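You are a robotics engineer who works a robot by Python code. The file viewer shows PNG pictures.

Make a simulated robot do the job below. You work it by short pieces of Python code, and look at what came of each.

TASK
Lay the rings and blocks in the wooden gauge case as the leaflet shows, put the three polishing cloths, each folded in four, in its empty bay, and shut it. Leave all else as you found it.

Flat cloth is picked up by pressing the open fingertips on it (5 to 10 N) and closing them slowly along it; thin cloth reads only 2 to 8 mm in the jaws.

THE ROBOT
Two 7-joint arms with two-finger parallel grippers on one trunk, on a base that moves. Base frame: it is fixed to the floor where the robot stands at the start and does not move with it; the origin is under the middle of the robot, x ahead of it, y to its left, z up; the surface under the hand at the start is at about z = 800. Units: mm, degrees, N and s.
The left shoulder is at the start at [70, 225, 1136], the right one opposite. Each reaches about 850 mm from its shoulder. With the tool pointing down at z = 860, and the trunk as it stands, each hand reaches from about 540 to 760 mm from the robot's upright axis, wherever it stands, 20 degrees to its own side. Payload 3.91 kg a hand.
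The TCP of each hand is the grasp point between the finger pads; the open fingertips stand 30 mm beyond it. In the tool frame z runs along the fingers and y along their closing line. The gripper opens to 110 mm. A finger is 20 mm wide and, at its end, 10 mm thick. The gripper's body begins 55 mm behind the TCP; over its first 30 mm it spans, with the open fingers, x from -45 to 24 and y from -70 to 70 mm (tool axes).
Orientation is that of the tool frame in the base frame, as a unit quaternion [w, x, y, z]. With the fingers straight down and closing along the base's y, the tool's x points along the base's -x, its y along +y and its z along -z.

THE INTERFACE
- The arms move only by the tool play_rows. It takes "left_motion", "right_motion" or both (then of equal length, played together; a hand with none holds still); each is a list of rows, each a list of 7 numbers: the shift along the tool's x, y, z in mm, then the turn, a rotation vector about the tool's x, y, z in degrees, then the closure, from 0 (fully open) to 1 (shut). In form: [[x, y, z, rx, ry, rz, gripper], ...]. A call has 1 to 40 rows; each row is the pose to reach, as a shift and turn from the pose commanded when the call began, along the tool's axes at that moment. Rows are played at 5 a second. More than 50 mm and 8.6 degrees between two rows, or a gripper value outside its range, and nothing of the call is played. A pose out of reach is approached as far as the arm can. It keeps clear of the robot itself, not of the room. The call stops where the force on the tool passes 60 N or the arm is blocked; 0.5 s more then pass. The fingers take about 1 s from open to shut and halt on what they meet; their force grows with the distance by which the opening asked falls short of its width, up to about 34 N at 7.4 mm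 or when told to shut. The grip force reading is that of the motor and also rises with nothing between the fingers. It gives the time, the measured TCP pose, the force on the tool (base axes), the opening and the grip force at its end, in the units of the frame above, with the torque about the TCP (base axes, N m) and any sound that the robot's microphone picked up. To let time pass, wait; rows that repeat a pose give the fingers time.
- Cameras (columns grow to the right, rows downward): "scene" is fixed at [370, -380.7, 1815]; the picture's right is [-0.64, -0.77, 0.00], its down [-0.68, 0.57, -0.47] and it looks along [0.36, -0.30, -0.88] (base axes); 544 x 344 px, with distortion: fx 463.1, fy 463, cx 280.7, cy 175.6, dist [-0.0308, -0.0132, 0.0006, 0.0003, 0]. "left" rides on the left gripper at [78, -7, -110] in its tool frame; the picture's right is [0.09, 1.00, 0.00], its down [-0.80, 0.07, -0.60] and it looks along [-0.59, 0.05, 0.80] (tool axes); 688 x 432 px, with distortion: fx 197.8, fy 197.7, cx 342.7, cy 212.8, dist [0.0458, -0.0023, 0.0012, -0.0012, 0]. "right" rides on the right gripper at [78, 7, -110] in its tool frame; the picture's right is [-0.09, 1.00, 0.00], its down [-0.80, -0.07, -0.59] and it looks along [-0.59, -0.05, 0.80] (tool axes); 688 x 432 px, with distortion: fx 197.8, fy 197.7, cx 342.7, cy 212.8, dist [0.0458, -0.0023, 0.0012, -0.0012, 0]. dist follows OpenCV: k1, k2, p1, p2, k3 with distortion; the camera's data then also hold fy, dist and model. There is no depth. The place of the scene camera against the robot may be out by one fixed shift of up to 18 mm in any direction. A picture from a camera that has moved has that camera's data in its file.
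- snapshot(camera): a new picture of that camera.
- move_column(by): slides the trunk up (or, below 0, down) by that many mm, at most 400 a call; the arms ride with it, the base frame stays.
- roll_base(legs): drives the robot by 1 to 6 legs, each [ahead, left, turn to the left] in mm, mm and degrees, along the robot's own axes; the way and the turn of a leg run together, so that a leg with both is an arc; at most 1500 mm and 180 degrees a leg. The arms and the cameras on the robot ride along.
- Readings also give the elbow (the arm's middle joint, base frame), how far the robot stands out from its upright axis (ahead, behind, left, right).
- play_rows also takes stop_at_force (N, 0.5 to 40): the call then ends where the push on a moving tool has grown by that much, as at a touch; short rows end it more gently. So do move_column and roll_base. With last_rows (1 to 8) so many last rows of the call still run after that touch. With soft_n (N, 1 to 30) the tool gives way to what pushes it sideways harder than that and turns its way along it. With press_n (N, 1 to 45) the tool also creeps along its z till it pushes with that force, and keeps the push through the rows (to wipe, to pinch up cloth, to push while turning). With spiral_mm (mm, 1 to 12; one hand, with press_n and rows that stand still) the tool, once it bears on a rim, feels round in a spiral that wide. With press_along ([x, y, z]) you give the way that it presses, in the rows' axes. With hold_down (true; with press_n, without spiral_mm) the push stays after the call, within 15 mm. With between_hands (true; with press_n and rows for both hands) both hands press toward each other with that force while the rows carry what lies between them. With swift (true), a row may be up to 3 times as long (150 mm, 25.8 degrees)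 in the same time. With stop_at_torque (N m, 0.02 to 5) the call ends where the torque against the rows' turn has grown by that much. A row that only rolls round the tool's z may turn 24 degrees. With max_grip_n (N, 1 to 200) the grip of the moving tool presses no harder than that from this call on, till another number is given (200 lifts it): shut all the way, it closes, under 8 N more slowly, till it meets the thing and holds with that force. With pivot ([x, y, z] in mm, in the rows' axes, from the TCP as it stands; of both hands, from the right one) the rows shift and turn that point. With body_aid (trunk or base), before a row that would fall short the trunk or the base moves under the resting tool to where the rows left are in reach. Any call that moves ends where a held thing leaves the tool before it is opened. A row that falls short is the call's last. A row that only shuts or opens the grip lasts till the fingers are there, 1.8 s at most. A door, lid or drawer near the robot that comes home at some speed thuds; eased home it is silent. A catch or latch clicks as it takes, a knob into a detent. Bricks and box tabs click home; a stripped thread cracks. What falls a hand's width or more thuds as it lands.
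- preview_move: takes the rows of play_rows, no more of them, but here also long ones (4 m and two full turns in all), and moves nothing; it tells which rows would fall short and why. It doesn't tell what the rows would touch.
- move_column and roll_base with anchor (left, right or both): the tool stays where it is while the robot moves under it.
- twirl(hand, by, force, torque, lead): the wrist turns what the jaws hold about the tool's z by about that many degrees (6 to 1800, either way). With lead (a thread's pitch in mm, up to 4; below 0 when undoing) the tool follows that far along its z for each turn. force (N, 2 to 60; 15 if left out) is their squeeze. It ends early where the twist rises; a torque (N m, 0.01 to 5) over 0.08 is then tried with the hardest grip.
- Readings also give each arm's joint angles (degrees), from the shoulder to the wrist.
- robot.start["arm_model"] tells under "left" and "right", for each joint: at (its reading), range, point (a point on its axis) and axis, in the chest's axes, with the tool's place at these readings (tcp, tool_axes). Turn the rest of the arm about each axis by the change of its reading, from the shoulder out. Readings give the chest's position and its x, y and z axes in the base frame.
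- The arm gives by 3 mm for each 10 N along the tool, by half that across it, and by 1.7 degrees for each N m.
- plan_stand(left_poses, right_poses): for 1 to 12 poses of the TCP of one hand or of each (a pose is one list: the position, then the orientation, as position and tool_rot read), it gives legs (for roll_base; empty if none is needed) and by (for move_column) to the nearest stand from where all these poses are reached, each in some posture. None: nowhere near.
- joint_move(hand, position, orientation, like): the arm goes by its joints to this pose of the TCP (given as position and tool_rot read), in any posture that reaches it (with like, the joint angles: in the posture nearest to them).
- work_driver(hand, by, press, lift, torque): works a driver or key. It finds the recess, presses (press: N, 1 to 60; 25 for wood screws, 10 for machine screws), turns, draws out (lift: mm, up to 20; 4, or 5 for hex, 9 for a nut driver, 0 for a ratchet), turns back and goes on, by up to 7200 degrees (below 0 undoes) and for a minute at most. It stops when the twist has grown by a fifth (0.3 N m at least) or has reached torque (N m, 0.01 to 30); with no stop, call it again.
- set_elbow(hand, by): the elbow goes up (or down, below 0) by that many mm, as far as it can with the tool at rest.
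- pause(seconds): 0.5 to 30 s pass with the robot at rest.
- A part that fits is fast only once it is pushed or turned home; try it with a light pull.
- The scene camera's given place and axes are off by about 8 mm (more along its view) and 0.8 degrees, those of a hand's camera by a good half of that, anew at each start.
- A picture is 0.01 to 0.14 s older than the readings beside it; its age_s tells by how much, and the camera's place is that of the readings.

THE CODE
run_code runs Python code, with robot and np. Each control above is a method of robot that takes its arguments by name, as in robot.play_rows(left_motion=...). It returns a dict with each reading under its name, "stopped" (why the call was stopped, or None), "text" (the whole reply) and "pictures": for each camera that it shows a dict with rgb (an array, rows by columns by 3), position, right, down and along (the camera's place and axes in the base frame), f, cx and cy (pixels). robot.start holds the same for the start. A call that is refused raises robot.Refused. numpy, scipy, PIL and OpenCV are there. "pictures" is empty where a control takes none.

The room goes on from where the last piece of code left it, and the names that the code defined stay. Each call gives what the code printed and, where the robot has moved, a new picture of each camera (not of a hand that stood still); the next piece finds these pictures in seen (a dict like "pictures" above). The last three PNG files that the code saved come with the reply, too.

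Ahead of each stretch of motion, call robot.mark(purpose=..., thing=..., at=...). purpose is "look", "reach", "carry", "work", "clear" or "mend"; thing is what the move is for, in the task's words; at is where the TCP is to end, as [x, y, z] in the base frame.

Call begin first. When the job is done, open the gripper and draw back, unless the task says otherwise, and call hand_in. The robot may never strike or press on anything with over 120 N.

Request:
begin()

```text
The code runs in /workdir/runs/start0.
time: 0.0
left_position: [435.7, -85.5, 1085.8]
left_tool_rot: [-0.001, 0.0, 1.0, 0.0]
left_contact_force: [0.0, 0.0, 0.0]
left_torque: [0.0, 0.0, 0.0]
left_gripper_width: 110.1
left_grasp_force: 0.0
left_joint angles: [155.9, -10.2, -131.7, 88.8, -27.8, 64.8, -157.4]
left_elbow: [202.0, 157.0, 1398.0]
right_position: [380.1, -404.5, 1146.5]
right_tool_rot: [0.0, 0.0, 1.0, -0.001]
right_contact_force: [0.0, 0.0, 0.0]
right_torque: [0.0, 0.0, 0.0]
right_gripper_width: 110.1
right_grasp_force: 0.0
right_joint angles: [3.2, 144.5, 7.0, 103.0, -83.8, 54.9, 108.3]
right_elbow: [76.0, -397.0, 1382.0]
trunk travel left (down, up): [-631.0, 309.0]
robot x, y, heading: [5.1, 0.4, -0.4]
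stands out: [480.0, 260.0, 290.0, 470.0]
chest position: [3.5, -2.3, 1135.9]
chest axes: [[1.0, 0.0, -0.003], [0.0, 1.0, 0.002], [0.003, -0.002, 1.0]]
at 0 s; pictures: scene, right, left
```

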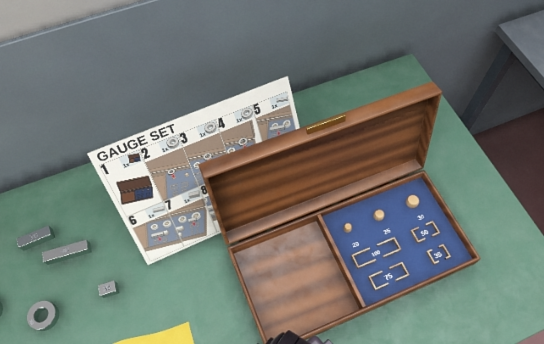

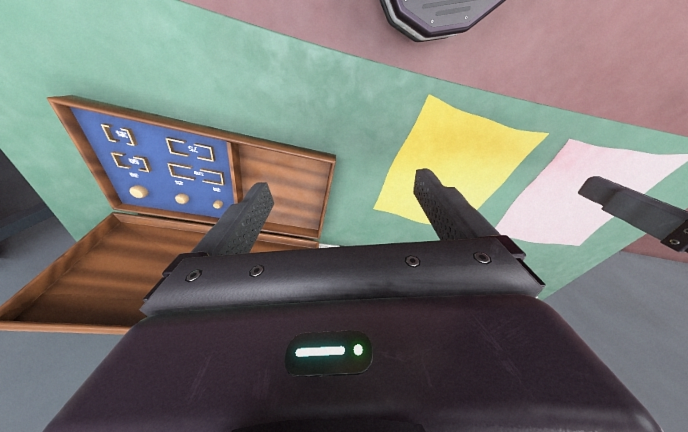

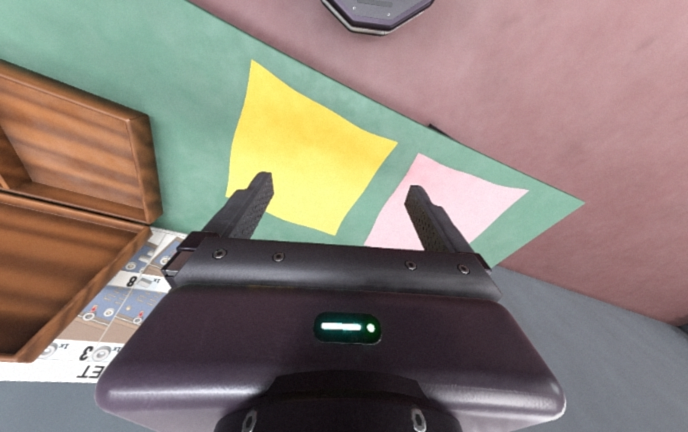

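```python
import numpy as np, cv2, os
from PIL import Image
print(os.getcwd())
S=robot.start
print(S.keys())
for k,p in S['pictures'].items():
    print(k,{a:(b if a!='rgb' else b.shape) for a,b in p.items()})
print(S['arm_model'])
def save(img,name,scale=1,box=None):
    if isinstance(img,dict): img=img['rgb']
    if box is not None:
        x0,y0,x1,y1=box; img=img[y0:y1,x0:x1]
    if scale!=1: img=cv2.resize(img,None,fx=scale,fy=scale,interpolation=cv2.INTER_CUBIC)
    Image.fromarray(img).save(name)
save(S['pictures']['scene'],'a.png',3)
save(S['pictures']['scene'],'b.png',6,(80,70,310,270))
```

```text
/workdir/runs/start0
dict_keys(['stopped', 'text', 'time', 'left_position', 'left_tool_rot', 'left_contact_force', 'left_torque', 'left_gripper_width', 'left_grasp_force', 'left_joint angles', 'left_elbow', 'right_position', 'right_tool_rot', 'right_contact_force', 'right_torque', 'right_gripper_width', 'right_grasp_force', 'right_joint angles', 'right_elbow', 'trunk travel left (down, up)', 'robot x, y, heading', 'stands out', 'chest position', 'chest axes', 'pictures', 'arm_model'])
scene {'position': array([ 370. , -380.7, 1815. ]), 'right': array([-0.6429, -0.766 ,  0.    ]), 'down': array([-0.6777,  0.5688, -0.466 ]), 'along': array([ 0.357 , -0.2996, -0.8848]), 'f': 463.1, 'cx': 280.7, 'cy': 175.6, 'fy': 463.0, 'dist': array([-0.0308, -0.0132,  0.0006,  0.0003,  0.    ]), 'model': 'radial', 'age_s': 0.039, 'rgb': (344, 544, 3)}
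right {'position': array([ 302.1, -396.9, 1255.7]), 'right': array([ 0.0874,  0.9962, -0.002 ]), 'down': array([ 0.801 , -0.069 ,  0.5948]), 'along': array([ 0.5924, -0.0535, -0.8039]), 'f': 197.8, 'cx': 342.7, 'cy': 212.8, 'fy': 197.7, 'dist': array([ 0.0458, -0.0023,  0.0012, -0.0012,  0.    ]), 'model': 'radial', 'age_s': 0.04, 'rgb': (432, 688, 3)}
left {'position': array([ 357.5,  -92.1, 1196.8]), 'right': array([-8.83e-02,  9.96e-01, -3.00e-04]), 'down': array([0.8013, 0.0713, 0.594 ]), 'along': array([ 0.5917,  0.0523, -0.8045]), 'f': 197.8, 'cx': 342.7, 'cy': 212.8, 'fy': 197.7, 'dist': array([ 0.0458, -0.0023,  0.0012, -0.0012,  0.    ]), 'model': 'radial', 'age_s': 0.036, 'rgb': (432, 688, 3)}
{'left': {'at': [155.88, -10.25, -131.65, 88.8, -27.77, 64.84, -157.38], 'range': [[-66.0, 170.0], [-23.0, 147.0], [-147.0, 147.0], [2.0, 144.0], [-84.0, 84.0], [-115.0, 115.0], [-172.0, 172.0]], 'point': [[66.5, 157.3, 0.1], [66.5, 227.3, -0.1], [102.5, 211.5, 80.9], [197.5, 159.8, 262.0], [365.3, -54.2, 174.5], [428.1, -80.5, 143.1], [428.4, -80.6, 88.1]], 'axis': [[0.0, -1.0, 0.002], [-0.9139, 0.0008, 0.4059], [-0.3995, 0.176, -0.8997], [0.7308, 0.6536, -0.1966], [-0.3877, 0.1605, -0.9077], [0.3849, 0.923, -0.0012], [-0.0051, 0.0034, 1.0]], 'slides': [False, False, False, False, False, False, False], 'tcp': [429.1, -81.1, -46.9], 'tool_axes': [[-1.0, 0.0002, -0.0051], [0.0003, 1.0, -0.0034], [0.0051, -0.0034, -1.0]]}, 'right': {'at': [3.19, 144.49, 7.01, 103.04, -83.76, 54.88, 108.33], 'range': [[-66.0, 170.0], [-23.0, 147.0], [-147.0, 147.0], [2.0, 144.0], [-84.0, 84.0], [-115.0, 115.0], [-172.0, 172.0]], 'point': [[66.5, -152.7, 0.7], [66.5, -222.7, 0.8], [62.2, -274.8, 74.1], [71.9, -394.5, 247.6], [352.5, -340.4, 247.4], [372.0, -398.9, 204.7], [372.3, -399.1, 149.7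]], 'axis': [[0.0, -1.0, 0.002], [-0.9983, -0.0001, -0.0587], [-0.0477, -0.5792, 0.8138], [-0.1557, 0.8091, 0.5667], [0.1761, -0.5418, 0.8219], [0.9493, 0.3143, 0.0038], [0.0058, -0.0053, -1.0]], 'slides': [False, False, False, False, False, False, False], 'tcp': [373.1, -399.9, 14.7], 'tool_axes': [[-1.0, 0.0002, -0.0058], [0.0002, 1.0, -0.0053], [0.0058, -0.0053, -1.0]]}}
at 0 s; pictures: a.png, b.png
```

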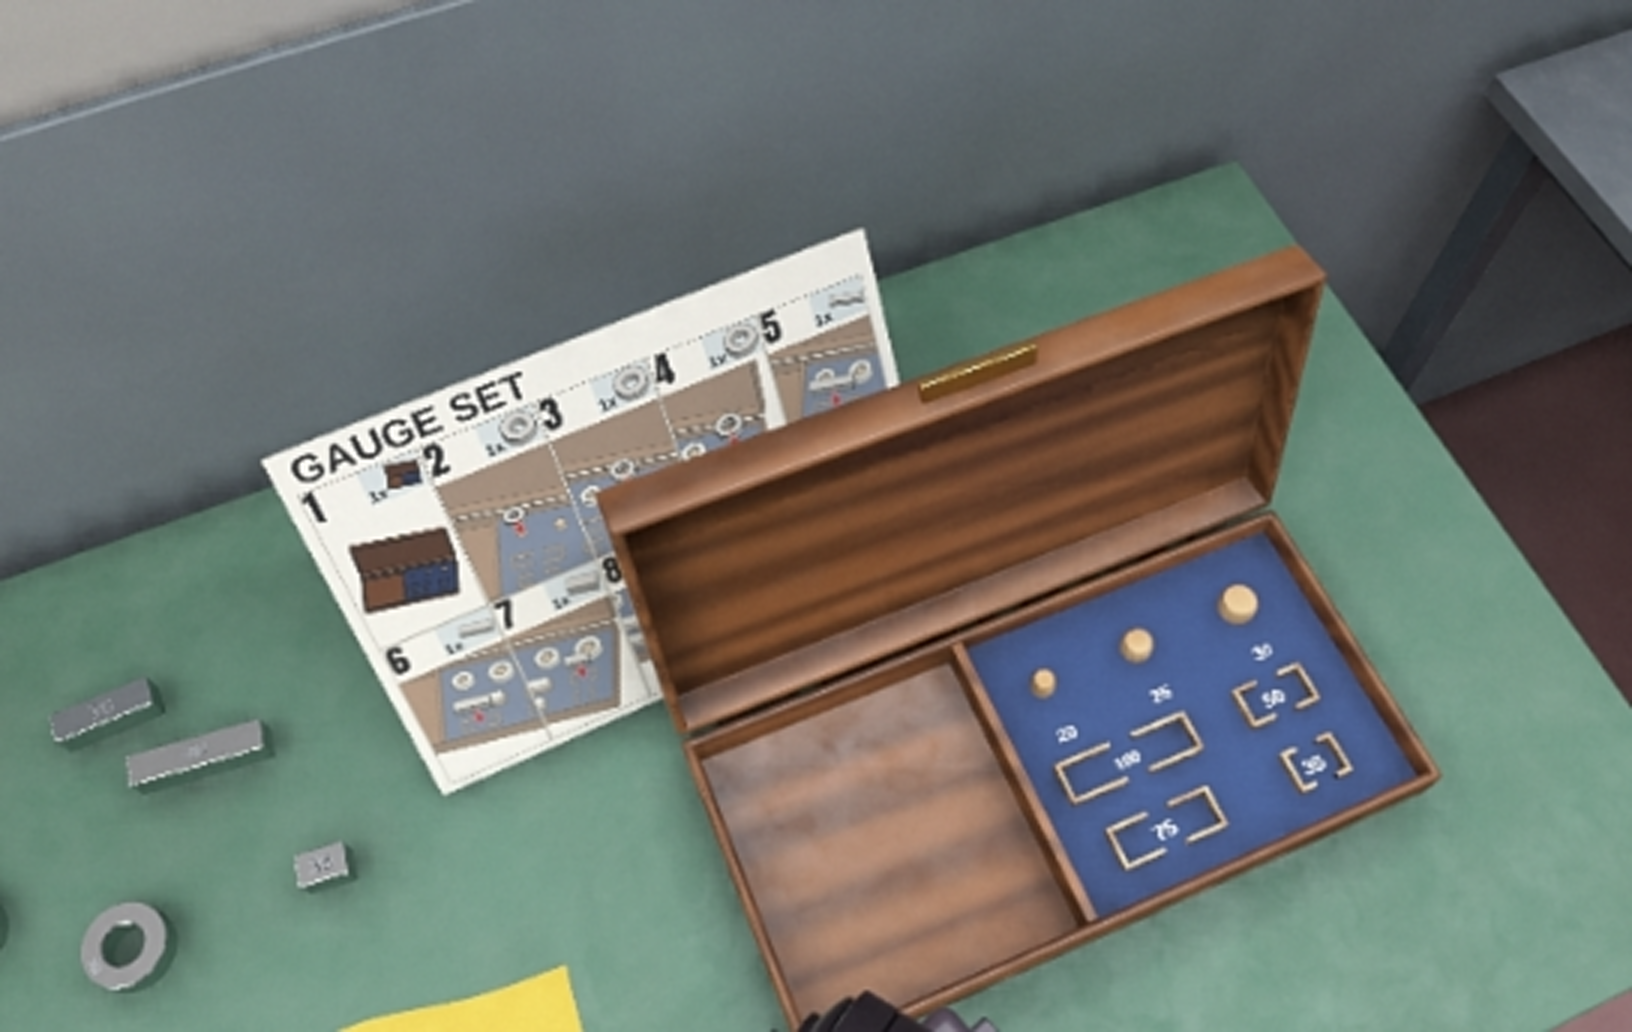

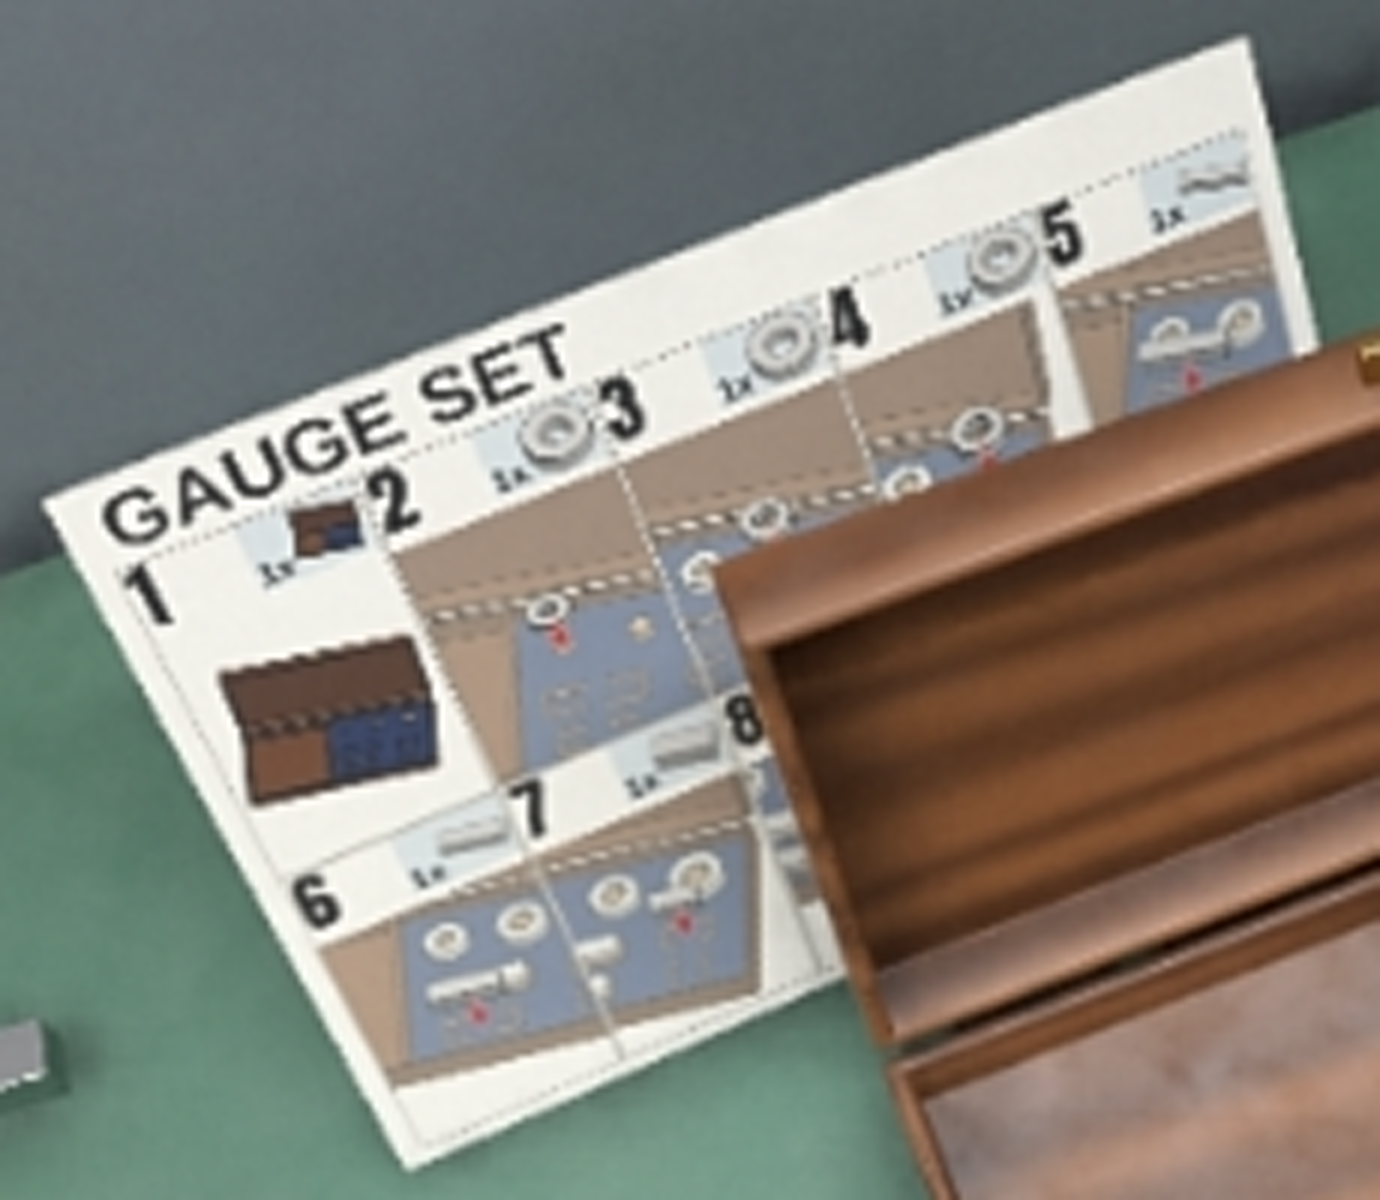

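```python
from scipy.spatial.transform import Rotation as Rot
np.set_printoptions(precision=1,suppress=True,linewidth=160)
def Kof(p): return np.array([[p['f'],0,p['cx']],[0,p['fy'],p['cy']],[0,0,1.]])
def Rof(p):
    R=np.array([p['right'],p['down'],p['along']],float)
    u,s,vt=np.linalg.svd(R); return u@vt
def proj(p,P):
    P=np.atleast_2d(np.asarray(P,float)); c=(P-p['position'])@Rof(p).T
    x=c[:,0]/c[:,2]; y=c[:,1]/c[:,2]; k1,k2,p1,p2,k3=p['dist']; r2=x*x+y*y
    d=1+k1*r2+k2*r2**2+k3*r2**3
    xd=x*d+2*p1*x*y+p2*(r2+2*x*x); yd=y*d+p1*(r2+2*y*y)+2*p2*x*y
    uv=np.stack([p['f']*xd+p['cx'],p['fy']*yd+p['cy']],1)
    uv[(c[:,2]<=1)|(r2>7)]=-1000
    return uv
def ray(p,uv):
    uv=np.atleast_2d(np.asarray(uv,float))
    n=cv2.undistortPointsIter(uv.reshape(-1,1,2),Kof(p),np.array(p['dist']),None,None,(3,100,1e-9)).reshape(-1,2)
    d=np.c_[n,np.ones(len(n))]@Rof(p)
    return d/np.linalg.norm(d,axis=1,keepdims=True)
def onz(p,uv,z):
    d=ray(p,uv); t=(z-p['position'][2])/d[:,2]
    r=p['position']+d*t[:,None]
    return r if len(r)>1 else r[0]
def tri(obs):
    A=np.zeros((3,3));b=np.zeros(3)
    for p,uv in obs:
        d=ray(p,uv)[0]; M=np.eye(3)-np.outer(d,d); A+=M; b+=M@p['position']
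    X=np.linalg.solve(A,b)
    return X,[round(float(np.linalg.norm(np.cross(X-p['position'],ray(p,uv)[0]))),1) for p,uv in obs]
def topview(p,z,xr,yr,s=1.0,grid=50):
    # picture up = +x, picture left = +y
    xs=np.arange(xr[1],xr[0],-1/s); ys=np.arange(yr[1],yr[0],-1/s)
    X,Y=np.meshgrid(xs,ys,indexing='ij')
    uv=proj(p,np.c_[X.ravel(),Y.ravel(),np.full(X.size,z)]).astype(np.float32)
    im=cv2.remap(p['rgb'],uv[:,0].reshape(X.shape),uv[:,1].reshape(X.shape),cv2.INTER_CUBIC)
    im=np.ascontiguousarray(im)
    if grid:
        ov=im.copy()
        for x in range(int(np.ceil(xr[0]/grid))*grid,int(xr[1])+1,grid):
            r=int(round((xr[1]-x)*s)); cv2.line(ov,(0,r),(im.shape[1],r),(255,255,255),1); cv2.putText(im,str(x),(2,r-2),0,0.4,(255,0,0),1);cv2.putText(ov,str(x),(2,r-2),0,0.4,(255,0,0),1)
        for y in range(int(np.ceil(yr[0]/grid))*grid,int(yr[1])+1,grid):
            c=int(round((yr[1]-y)*s)); cv2.line(ov,(c,0),(c,im.shape[0]),(255,255,255),1); cv2.putText(im,str(y),(c+2,12),0,0.4,(255,0,0),1);cv2.putText(ov,str(y),(c+2,12),0,0.4,(255,0,0),1)
        im=cv2.addWeighted(im,0.75,ov,0.25,0)
    return im
P0=S['pictures']
for k in P0: save(topview(P0[k],800,(0,1300),(-1100,600),0.9,100),k+'.png')
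```

```text
at 0 s; pictures: scene.png, right.png, left.png
```

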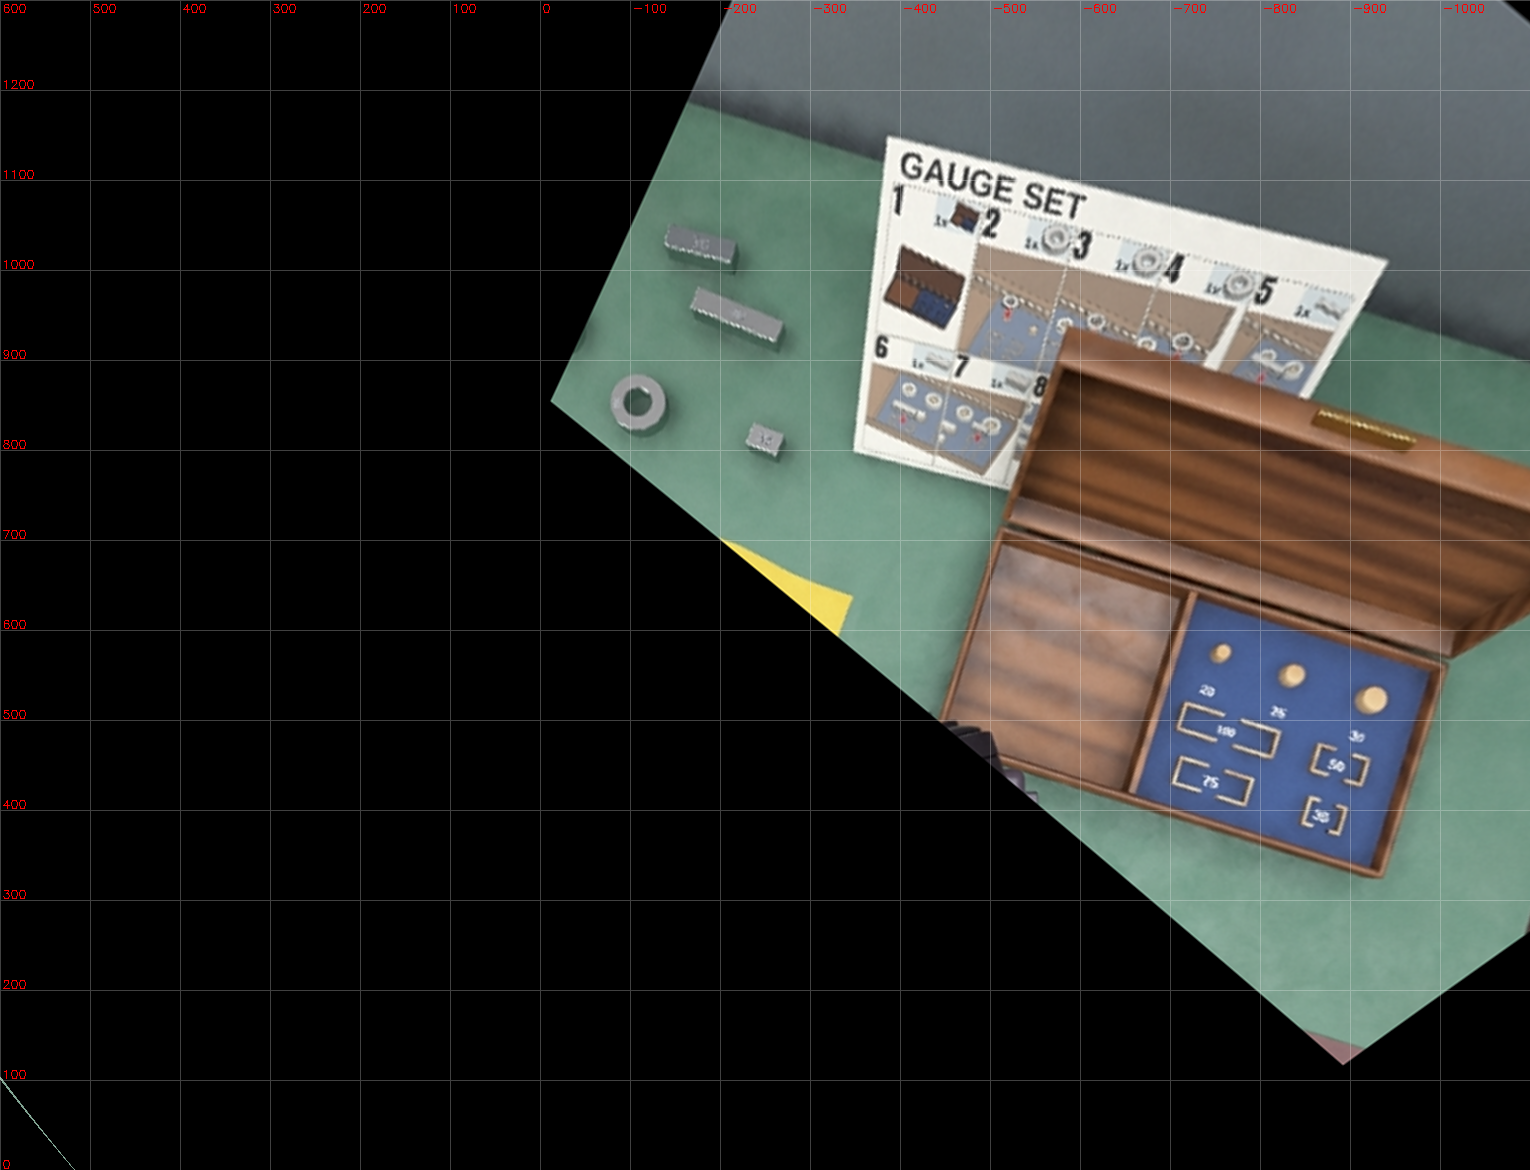

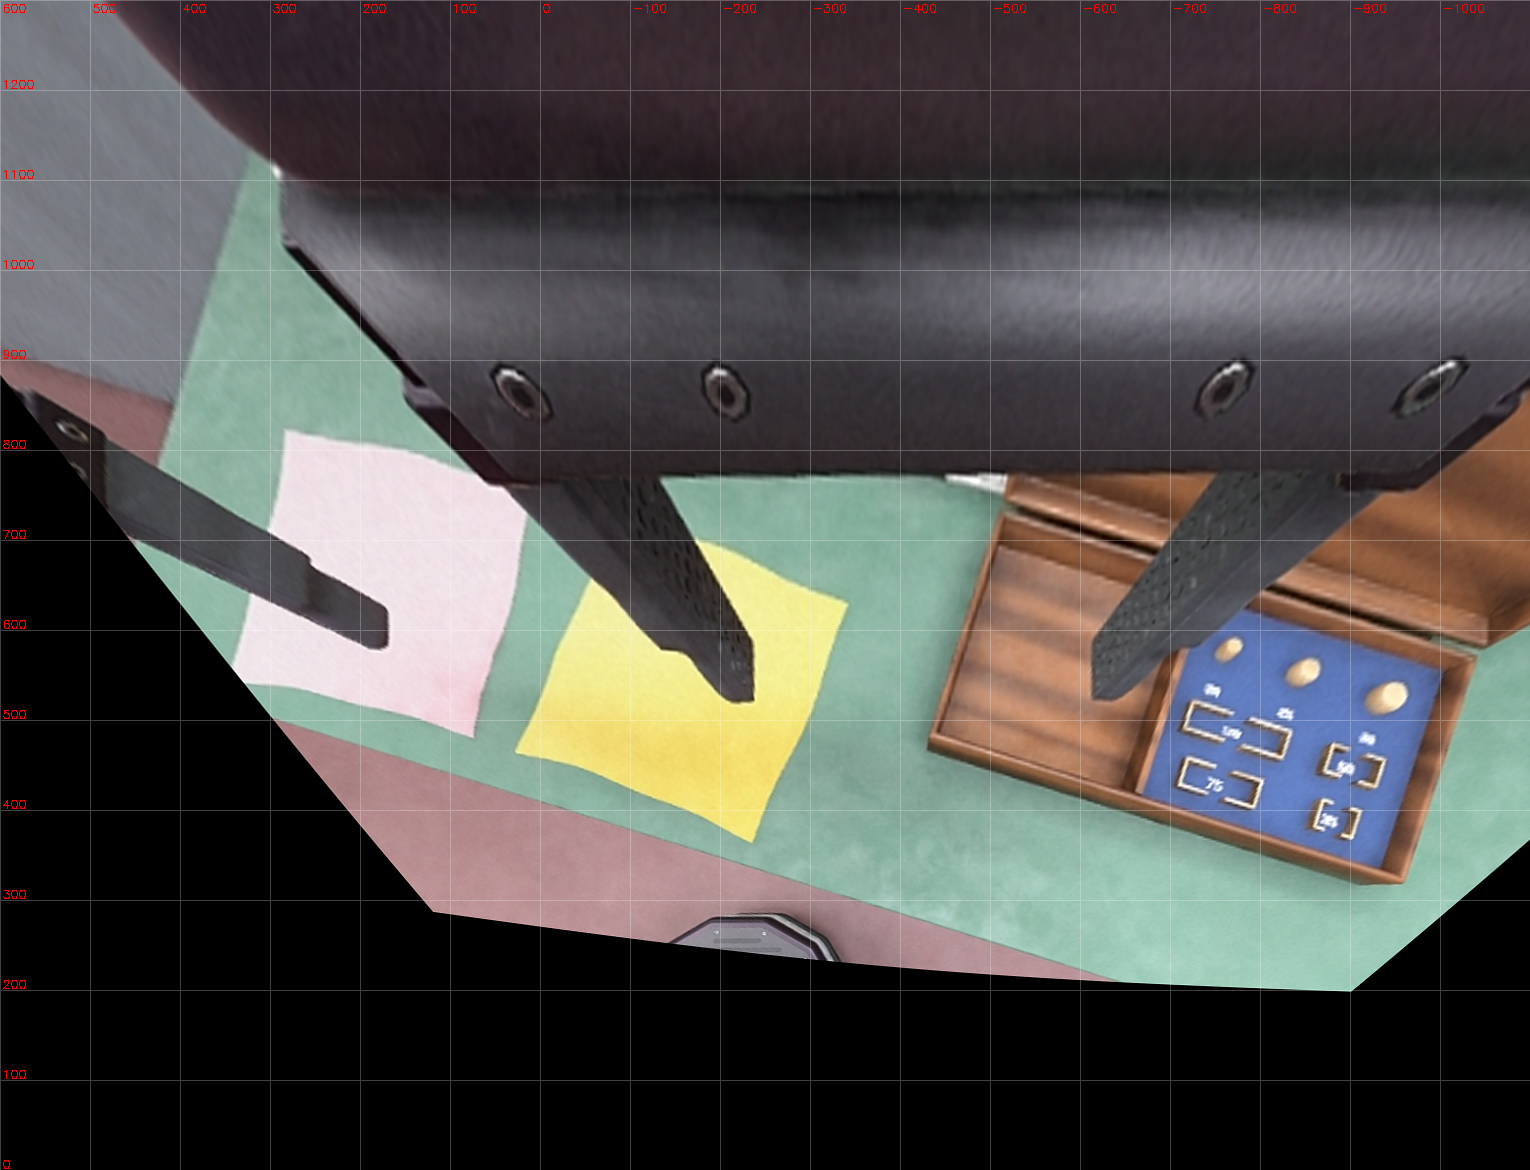

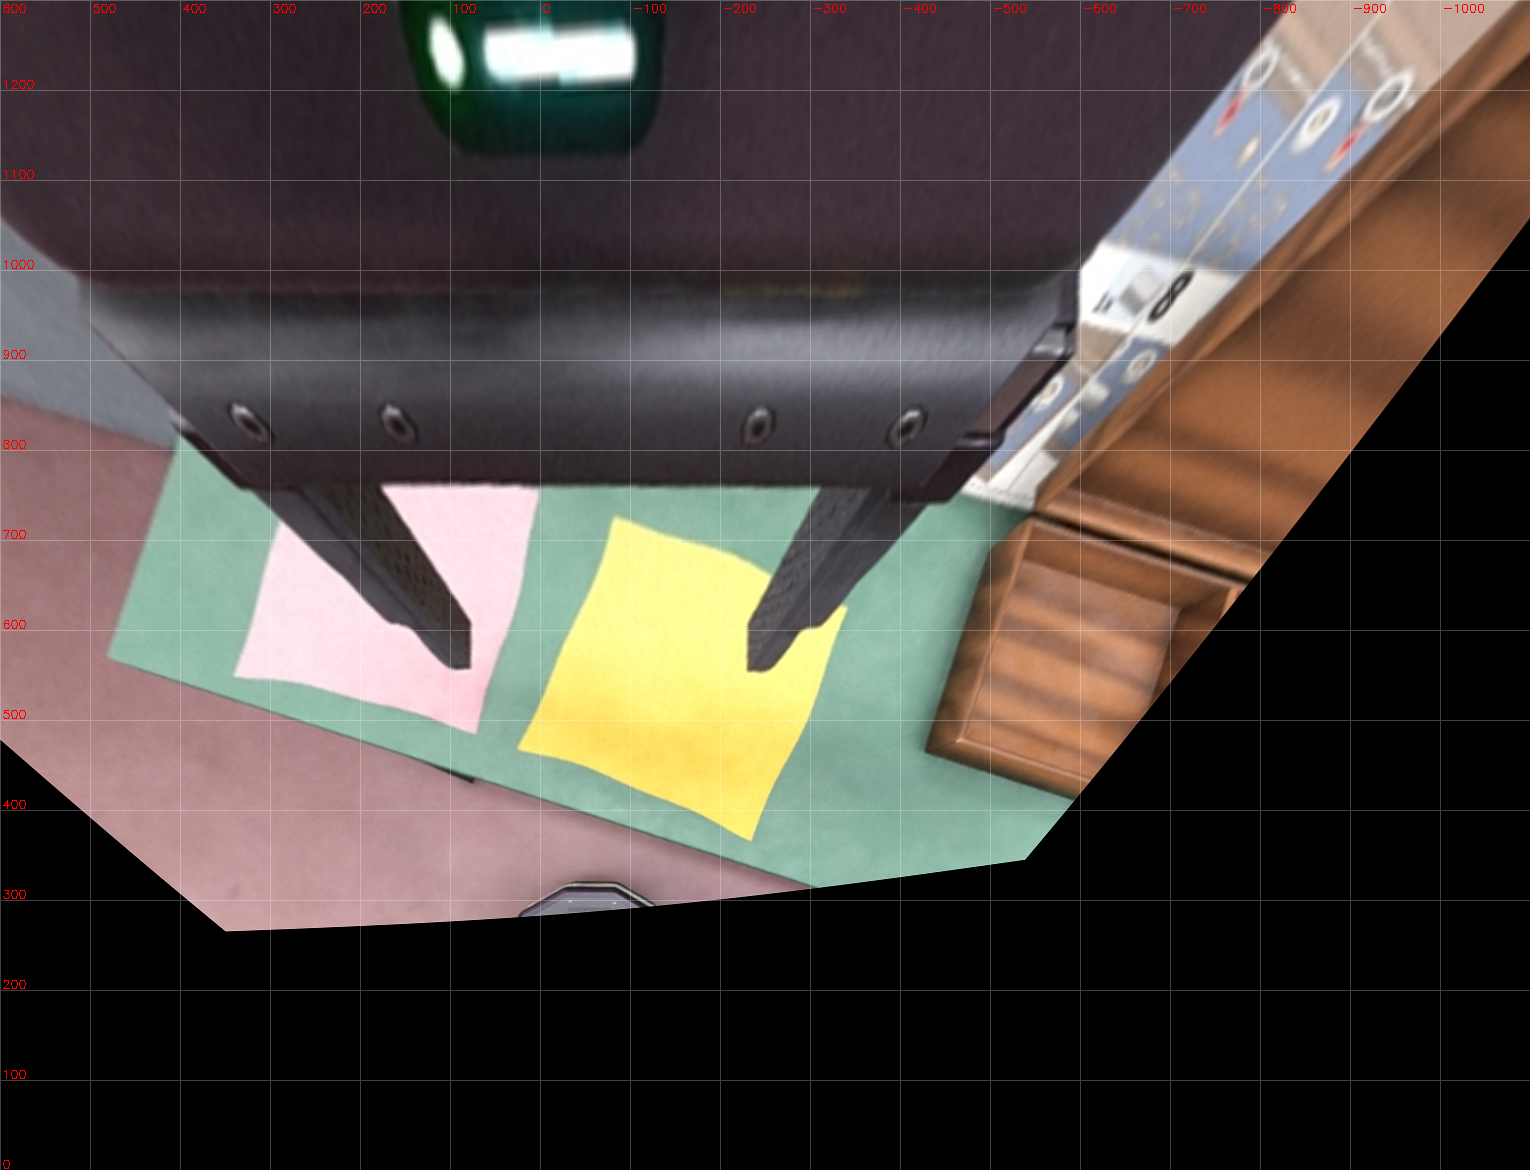

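```python
# table edge from the hand cameras
def edgefit(p):
    im=p['rgb'].astype(float); g=im[...,1]-im[...,0]
    pts=[]
    return g
for k,cols in (('left',range(200,570,10)),('right',range(200,680,10))):
    p=P0[k]; im=p['rgb'].astype(float); g=im[...,1]-im[...,0]; pts=[]
    for c in cols:
        col=g[:,c]
        idx=np.where((col[:-1]<0)&(col[1:]>=0))[0]
        idx=[i for i in idx if i>2 and col[i-3]<-15 and col[min(i+3,431)]>12]
        if idx:
            i=idx[0]; pts.append((c,i+(-col[i])/(col[i+1]-col[i])))
    W=onz(p,pts,800); a=np.polyfit(W[:,1],W[:,0],1)
    print(k,len(pts),a.round(4).tolist(),np.degrees(np.arctan(a[0])),np.abs(np.polyval(a,W[:,1])-W[:,0]).max())
# yellow corners triangulated
print(tri([(P0['left'],(251.5,59.5)),(P0['right'],(429.5,94))]))
print(tri([(P0['left'],(397,142.5)),(P0['right'],(549,133.5))]))
print(tri([(P0['left'],(418.5,153)),(P0['right'],(570,139))]))
print(tri([(P0['left'],(226,197)),(P0['right'],(373.5,209)),(P0['scene'],(188.5,322))]))
def q_of(R):
    x,y,z,w=Rot.from_matrix(R).as_quat(); return [w,x,y,z]
def R_of(q): return Rot.from_quat([q[1],q[2],q[3],q[0]]).as_matrix()
def Rz(a): return Rot.from_euler('z',a,degrees=True).as_matrix()
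def Ry(a): return Rot.from_euler('y',a,degrees=True).as_matrix()
def Rx(a): return Rot.from_euler('x',a,degrees=True).as_matrix()
DOWN=np.diag([-1.,1,-1])
def ori(yaw,tilt=0,roll=0): return Rz(yaw)@Ry(-tilt)@Rx(roll)@DOWN   # tilt>0: fingers point ahead
for pos in ([1025,-180,840],[850,-105,840],[550,-830,870]):
    pose=list(map(float,pos))+q_of(ori(-17.5))
    for side in ('left','right'):
        r=robot.plan_stand(**{side+'_poses':[pose]}); print(pos,side,r if r is None else r.get('text'))
```

```text
left 37 [0.3232, 412.1684] 17.913309742890775 1.9835787211461593
right 48 [0.312, 409.6835] 17.329255707003306 0.21824720736304926
(array([ 365.6, -233. ,  800.1]), [1.1, 1.1])
(array([465. ,  22.8, 807.1]), [1.8, 1.8])
(array([481.4,  70.1, 807.4]), [1.9, 1.9])
(array([ 635. , -343.2,  794.4]), [3.0, 4.5, 4.3])
[1025, -180, 840] left legs: [[375.0, -150.0, 0.0], [0.0, 0.0, -30.0]]
by: 0.0
[1025, -180, 840] right legs: [[450.0, 75.0, 0.0]]
by: 0.0
[850, -105, 840] left legs: [[300.0, -150.0, 0.0]]
by: 0.0
[850, -105, 840] right legs: [[300.0, 75.0, 0.0]]
by: 0.0
[550, -830, 870] left legs: [[150.0, -675.0, 0.0]]
by: 0.0
[550, -830, 870] right legs: [[150.0, -225.0, 0.0]]
by: 0.0
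at 0 s; pictures: scene
```

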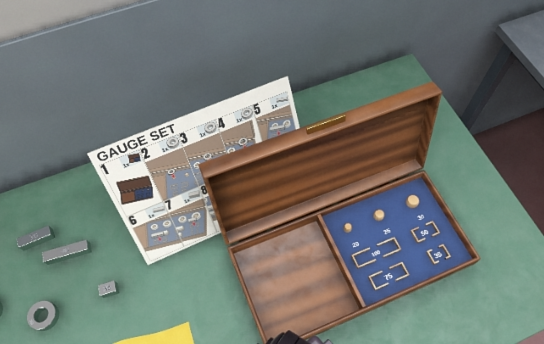

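```python
from scipy.optimize import least_squares
AM=S['arm_model']
def rod(a,t):
    a=np.asarray(a,float);a=a/np.linalg.norm(a);K=np.array([[0,-a[2],a[1]],[a[2],0,-a[0]],[-a[1],a[0],0]])
    return np.eye(3)+np.sin(t)*K+(1-np.cos(t))*K@K
def fk(side,q,allp=False):
    m=AM[side];R=np.eye(3);t=np.zeros(3);pts=[];axs=[]
    for i in range(7):
        p=np.array(m['point'][i]);pts.append(R@p+t);axs.append(R@np.array(m['axis'][i]))
        Ri=rod(m['axis'][i],np.radians(q[i]-m['at'][i]))
        t=R@(p-Ri@p)+t;R=R@Ri
    P=R@np.array(m['tcp'])+t; Rt=R@np.array(m['tool_axes']).T
    return (P,Rt,np.array(pts),np.array(axs)) if allp else (P,Rt)
def ik(side,P,R,q0,w=0.02,mid=0.0,it=60):
    m=AM[side];lo=np.array(m['range'])[:,0]+1.;hi=np.array(m['range'])[:,1]-1.
    q=np.clip(np.array(q0,float),lo,hi)
    for k in range(it):
        p,r,pts,axs=fk(side,q,True)
        e=np.r_[P-p,200*Rot.from_matrix(R@r.T).as_rotvec()]
        J=np.vstack([np.cross(axs,p-pts).T,200*axs.T])*np.pi/180
        free=np.ones(7,bool)
        for _ in range(3):
            Jf=J*free
            Ji=Jf.T@np.linalg.inv(Jf@Jf.T+0.05*np.eye(6))
            dq=Ji@e
            if mid and k<it-8:
                g=-((q-(lo+hi)/2)/((hi-lo)/2))**3*mid*free
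                dq+=g-Ji@Jf@g
            bad=((q+dq<lo)&(q<=lo+1e-6))|((q+dq>hi)&(q>=hi-1e-6))
            if not (bad&free).any(): break
            free&=~bad
        n=np.abs(dq).max()
        if n>12: dq*=12/n
        q=np.clip(q+dq,lo,hi)
        if np.linalg.norm(e)<0.05 and not (mid and k<it-8): break
    p,r=fk(side,q)
    return q,np.linalg.norm(P-p),np.degrees(Rot.from_matrix(R@r.T).magnitude())
for s in ('left','right'):
    P,R,pts,axs=fk(s,AM[s]['at'],True)
    print(s,np.linalg.norm(pts[3]-pts[1]),np.linalg.norm(pts[5]-pts[3]),np.linalg.norm(P-pts[5]))
    print(fk(s,[0]*7,True))
TH=-17.5
eu=np.array([np.cos(np.radians(TH)),np.sin(np.radians(TH)),0]);ev=np.array([-eu[1],eu[0],0]);ez=np.array([0,0,1.])
def T2B(u,v,z=800): return eu*u+ev*v+ez*z
def B2T(P):
    P=np.asarray(P,float); return np.stack([P@eu,P@ev,P@ez],-1)
for n,P in dict(edge=[410,0,800],b75=[1020,-178,800],b100=[945,-220,800],b30=[808,-250,800],ring=[848,-108,800],ring2=[930,-20,800],peg20=[570,-755,800],peg30=[520,-920,800],s30=[392,-870,800],corner=[570,480,800],yel=[550,-160,800],pink=[650,175,800],bay=[560,-585,800]).items(): print(n,B2T(P))
```

```text
left 300.6886429514757 353.6349247458458 190.00357891366153
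(array([  68.9,  225.7, -850. ]), array([[-1.,  0.,  0.],
       [-0.,  1., -0.],
       [-0., -0., -1.]]), array([[  66.5,  157.3,    0.1],
       [  66.5,  227.3,    0. ],
       [  66.7,  227.2,  -90. ],
       [  87.4,  226.8, -299.9],
       [  68.2,  226.3, -585. ],
       [  68.4,  226.2, -659.9],
       [  68.5,  226. , -715. ]]), array([[ 0., -1.,  0.],
       [ 1., -0.,  0.],
       [-0.,  0.,  1.],
       [-0., -1.,  0.],
       [ 1., -0.,  0.],
       [-0., -1.,  0.],
       [-0.,  0.,  1.]]))
right 300.75677880972194 303.18275016893693 190.00581570046745
(array([  69.3, -224.5, -849.4]), array([[-1.,  0.,  0.],
       [ 0.,  1., -0.],
       [-0., -0., -1.]]), array([[  66.5, -152.7,    0.7],
       [  66.5, -222.7,    0.8],
       [  66.8, -222.9,  -89.2],
       [  87.4, -223.3, -299.2],
       [  68.4, -223.9, -584.4],
       [  68.6, -224. , -659.4],
       [  68.8, -224.1, -714.4]]), array([[ 0., -1.,  0.],
       [-1.,  0., -0.],
       [ 0., -0., -1.],
       [-0., -1.,  0.],
       [-1.,  0., -0.],
       [-0., -1.,  0.],
       [ 0., -0., -1.]]))
edge [391.  123.3 800. ]
b75 [1026.3  137.   800. ]
b100 [967.4  74.3 800. ]
b30 [845.8   4.5 800. ]
ring [841.2 152.  800. ]
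ring2 [893.  260.6 800. ]
peg20 [ 770.7 -548.7  800. ]
peg30 [ 772.6 -721.1  800. ]
s30 [ 635.5 -711.9  800. ]
corner [399.3 629.2 800. ]
yel [572.7  12.8 800. ]
pink [567.3 362.4 800. ]
bay [ 710.  -389.5  800. ]
at 0 s; pictures: none, as the robot has not moved
```

```python
ST=dict(S)   # latest readings
CMD={s:(np.array(S[s+'_position'],float),R_of(S[s+'_tool_rot'])) for s in ('left','right')}
def rel(side,P,R,g,base=None):
    P0_,R0_=base if base is not None else CMD[side]
    return list(map(float,R0_.T@(np.asarray(P,float)-P0_)))+list(map(float,Rot.from_matrix(R0_.T@R).as_rotvec(degrees=True)))+[float(g)]
rows=[rel('right',[380,-200,900],ori(0),1)]+[rel('right',[x,-100,800],ori(0,-30),1) for x in (350,300,260,220,190,160,130,100,70)]
r=robot.preview_move(right_motion=rows);print(r['text'])
rows=[rel('right',[300,-400,900],ori(0),1),rel('right',[70,-400,780],ori(0),1)]+[rel('right',[50,y,760],ori(0,0,0),1) for y in (-300,-260,-220,-190,-160,-130,-100,-70)]
r=robot.preview_move(right_motion=rows);print(r['text'])
```

```text
right hand would fall short: row 2, 3, 4, 5, 6, 7, 8, 9, 10 (row 2: the arm would meet the other arm; short by 120.0 mm and 25.0 degrees; the last pose is in reach with the trunk moved by 50.0 mm; with body_aid the robot looks for a place from which the rows are in reach)
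right hand would fall short: row 2, 3, 4, 5, 6, 7, 8, 9, 10 (row 2: joint 4, 5 at its end (1 is at the shoulder); short by 131.0 mm and 0.0 degrees; the last pose is in reach with the trunk moved by 50.0 mm; with body_aid the robot looks for a place from which the rows are in reach)
at 0 s; pictures: scene
```

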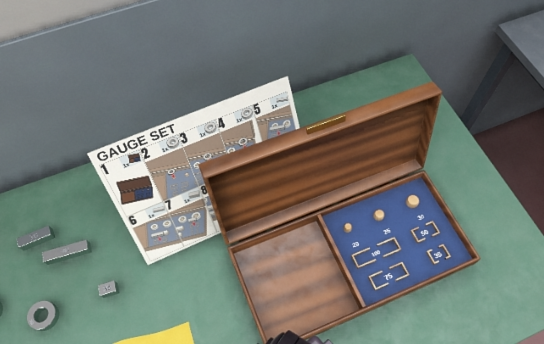

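```python
for P in ([200,0,700],[150,0,700],[100,0,700],[50,0,700],[0,0,700],[-50,0,700],[-100,0,700],[0,-100,700],[0,-150,700],[0,-200,700],[120,-120,700]):
    r=robot.preview_move(right_motion=[rel('right',P,ori(0,-20),1)]);print(P,r['text'])
print(r.keys())
```

```text
[200, 0, 700] right hand would fall short: row 1 (row 1: joint 1, 5, 7 at its end (1 is at the shoulder); short by 291.0 mm and 9.0 degrees; another posture of the arm reaches the last pose; with body_aid the robot looks for a place from which the rows are in reach)
[150, 0, 700] right hand would fall short: row 1 (row 1: joint 4, 5 at its end (1 is at the shoulder); short by 347.0 mm and 10.0 degrees; another posture of the arm reaches the last pose; with body_aid the robot looks for a place from which the rows are in reach)
[100, 0, 700] right hand would fall short: row 1 (row 1: joint 4, 5 at its end (1 is at the shoulder); short by 416.0 mm and 12.0 degrees; another posture of the arm reaches the last pose; with body_aid the robot looks for a place from which the rows are in reach)
[50, 0, 700] right hand would fall short: row 1 (row 1: joint 4, 5 at its end (1 is at the shoulder); short by 463.0 mm and 14.0 degrees; another posture of the arm reaches the last pose; with body_aid the robot looks for a place from which the rows are in reach)
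[0, 0, 700] right hand would fall short: row 1 (row 1: joint 4, 5 at its end (1 is at the shoulder); short by 500.0 mm and 13.0 degrees; no clear posture reaches the last pose from here; it does with the base 0.0 mm ahead and 100.0 to the left; it does with the tool turned by [-10.0, 11.0, 4.0] degrees about the base axes; with body_aid the robot looks for a place from which the rows are in reach)
[-50, 0, 700] right hand would fall short: row 1 (row 1: joint 4, 5 at its end (1 is at the shoulder); short by 539.0 mm and 14.0 degrees; no clear posture reaches the last pose from here; it does with the base -71.0 mm ahead and 71.0 to the left; with body_aid the robot looks for a place from which the rows are in reach)
[-100, 0, 700] right hand would fall short: row 1 (row 1: joint 4, 5 at its end (1 is at the shoulder); short by 575.0 mm and 15.0 degrees; no clear posture reaches the last pose from here; it does with the base 200.0 mm ahead and 0.0 to the left; with body_aid the robot looks for a place from which the rows are in reach)
[0, -100, 700] right hand would fall short: row 1 (row 1: joint 4, 5 at its end (1 is at the shoulder); short by 454.0 mm and 14.0 degrees; another posture of the arm reaches the last pose; with body_aid the robot looks for a place from which the rows are in reach)
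[0, -150, 700] right hand would fall short: row 1 (row 1: joint 4, 5 at its end (1 is at the shoulder); short by 431.0 mm and 13.0 degrees; another posture of the arm reaches the last pose; with body_aid the robot looks for a place from which the rows are in reach)
[0, -200, 700] right hand would fall short: row 1 (row 1: joint 4, 5 at its end (1 is at the shoulder); short by 410.0 mm and 13.0 degrees; another posture of the arm reaches the last pose; with body_aid the robot looks for a place from which the rows are in reach)
[120, -120, 700] right hand would fall short: row 1 (row 1: joint 4, 5 at its end (1 is at the shoulder); short by 340.0 mm and 11.0 degrees; another posture of the arm reaches the last pose; with body_aid the robot looks for a place from which the rows are in reach)
dict_keys(['stopped', 'text', 'right hand would fall short', 'pictures'])
at 0 s; pictures: scene
```

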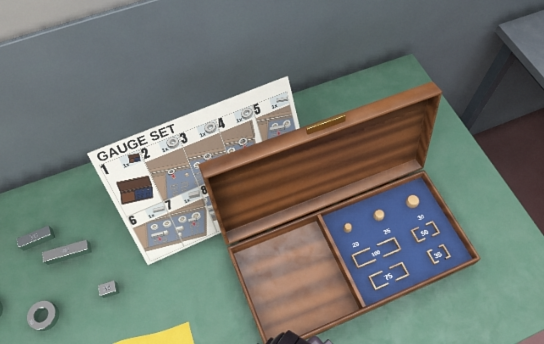

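```python
def crop(p,box,scale,name,step=10,marks=None):
    img=p['rgb'] if isinstance(p,dict) else p
    x0,y0,x1,y1=box; im=cv2.resize(img[y0:y1,x0:x1],None,fx=scale,fy=scale,interpolation=cv2.INTER_CUBIC).copy()
    for x in range((x0+step-1)//step*step,x1,step):
        c=int((x-x0+0.5)*scale); cv2.line(im,(c,0),(c,6),(255,0,0),1)
        if x%(2*step)==0: cv2.putText(im,str(x),(c-12,18),0,0.4,(255,0,0),1)
    for y in range((y0+step-1)//step*step,y1,step):
        r=int((y-y0+0.5)*scale); cv2.line(im,(0,r),(6,r),(255,0,0),1)
        if y%(2*step)==0: cv2.putText(im,str(y),(8,r+4),0,0.4,(255,0,0),1)
    if marks is not None:
        for u,v in marks:
            cv2.drawMarker(im,(int((u-x0+0.5)*scale),int((v-y0+0.5)*scale)),(255,0,255),cv2.MARKER_CROSS,7,1)
    Image.fromarray(im).save(name)
crop(P0['scene'],(190,70,490,344),5,'a.png')
crop(P0['right'],(0,80,350,340),4,'b.png')
crop(P0['left'],(0,0,688,432),2,'c.png',20)
```

```text
at 0 s; pictures: a.png, b.png, c.png
```

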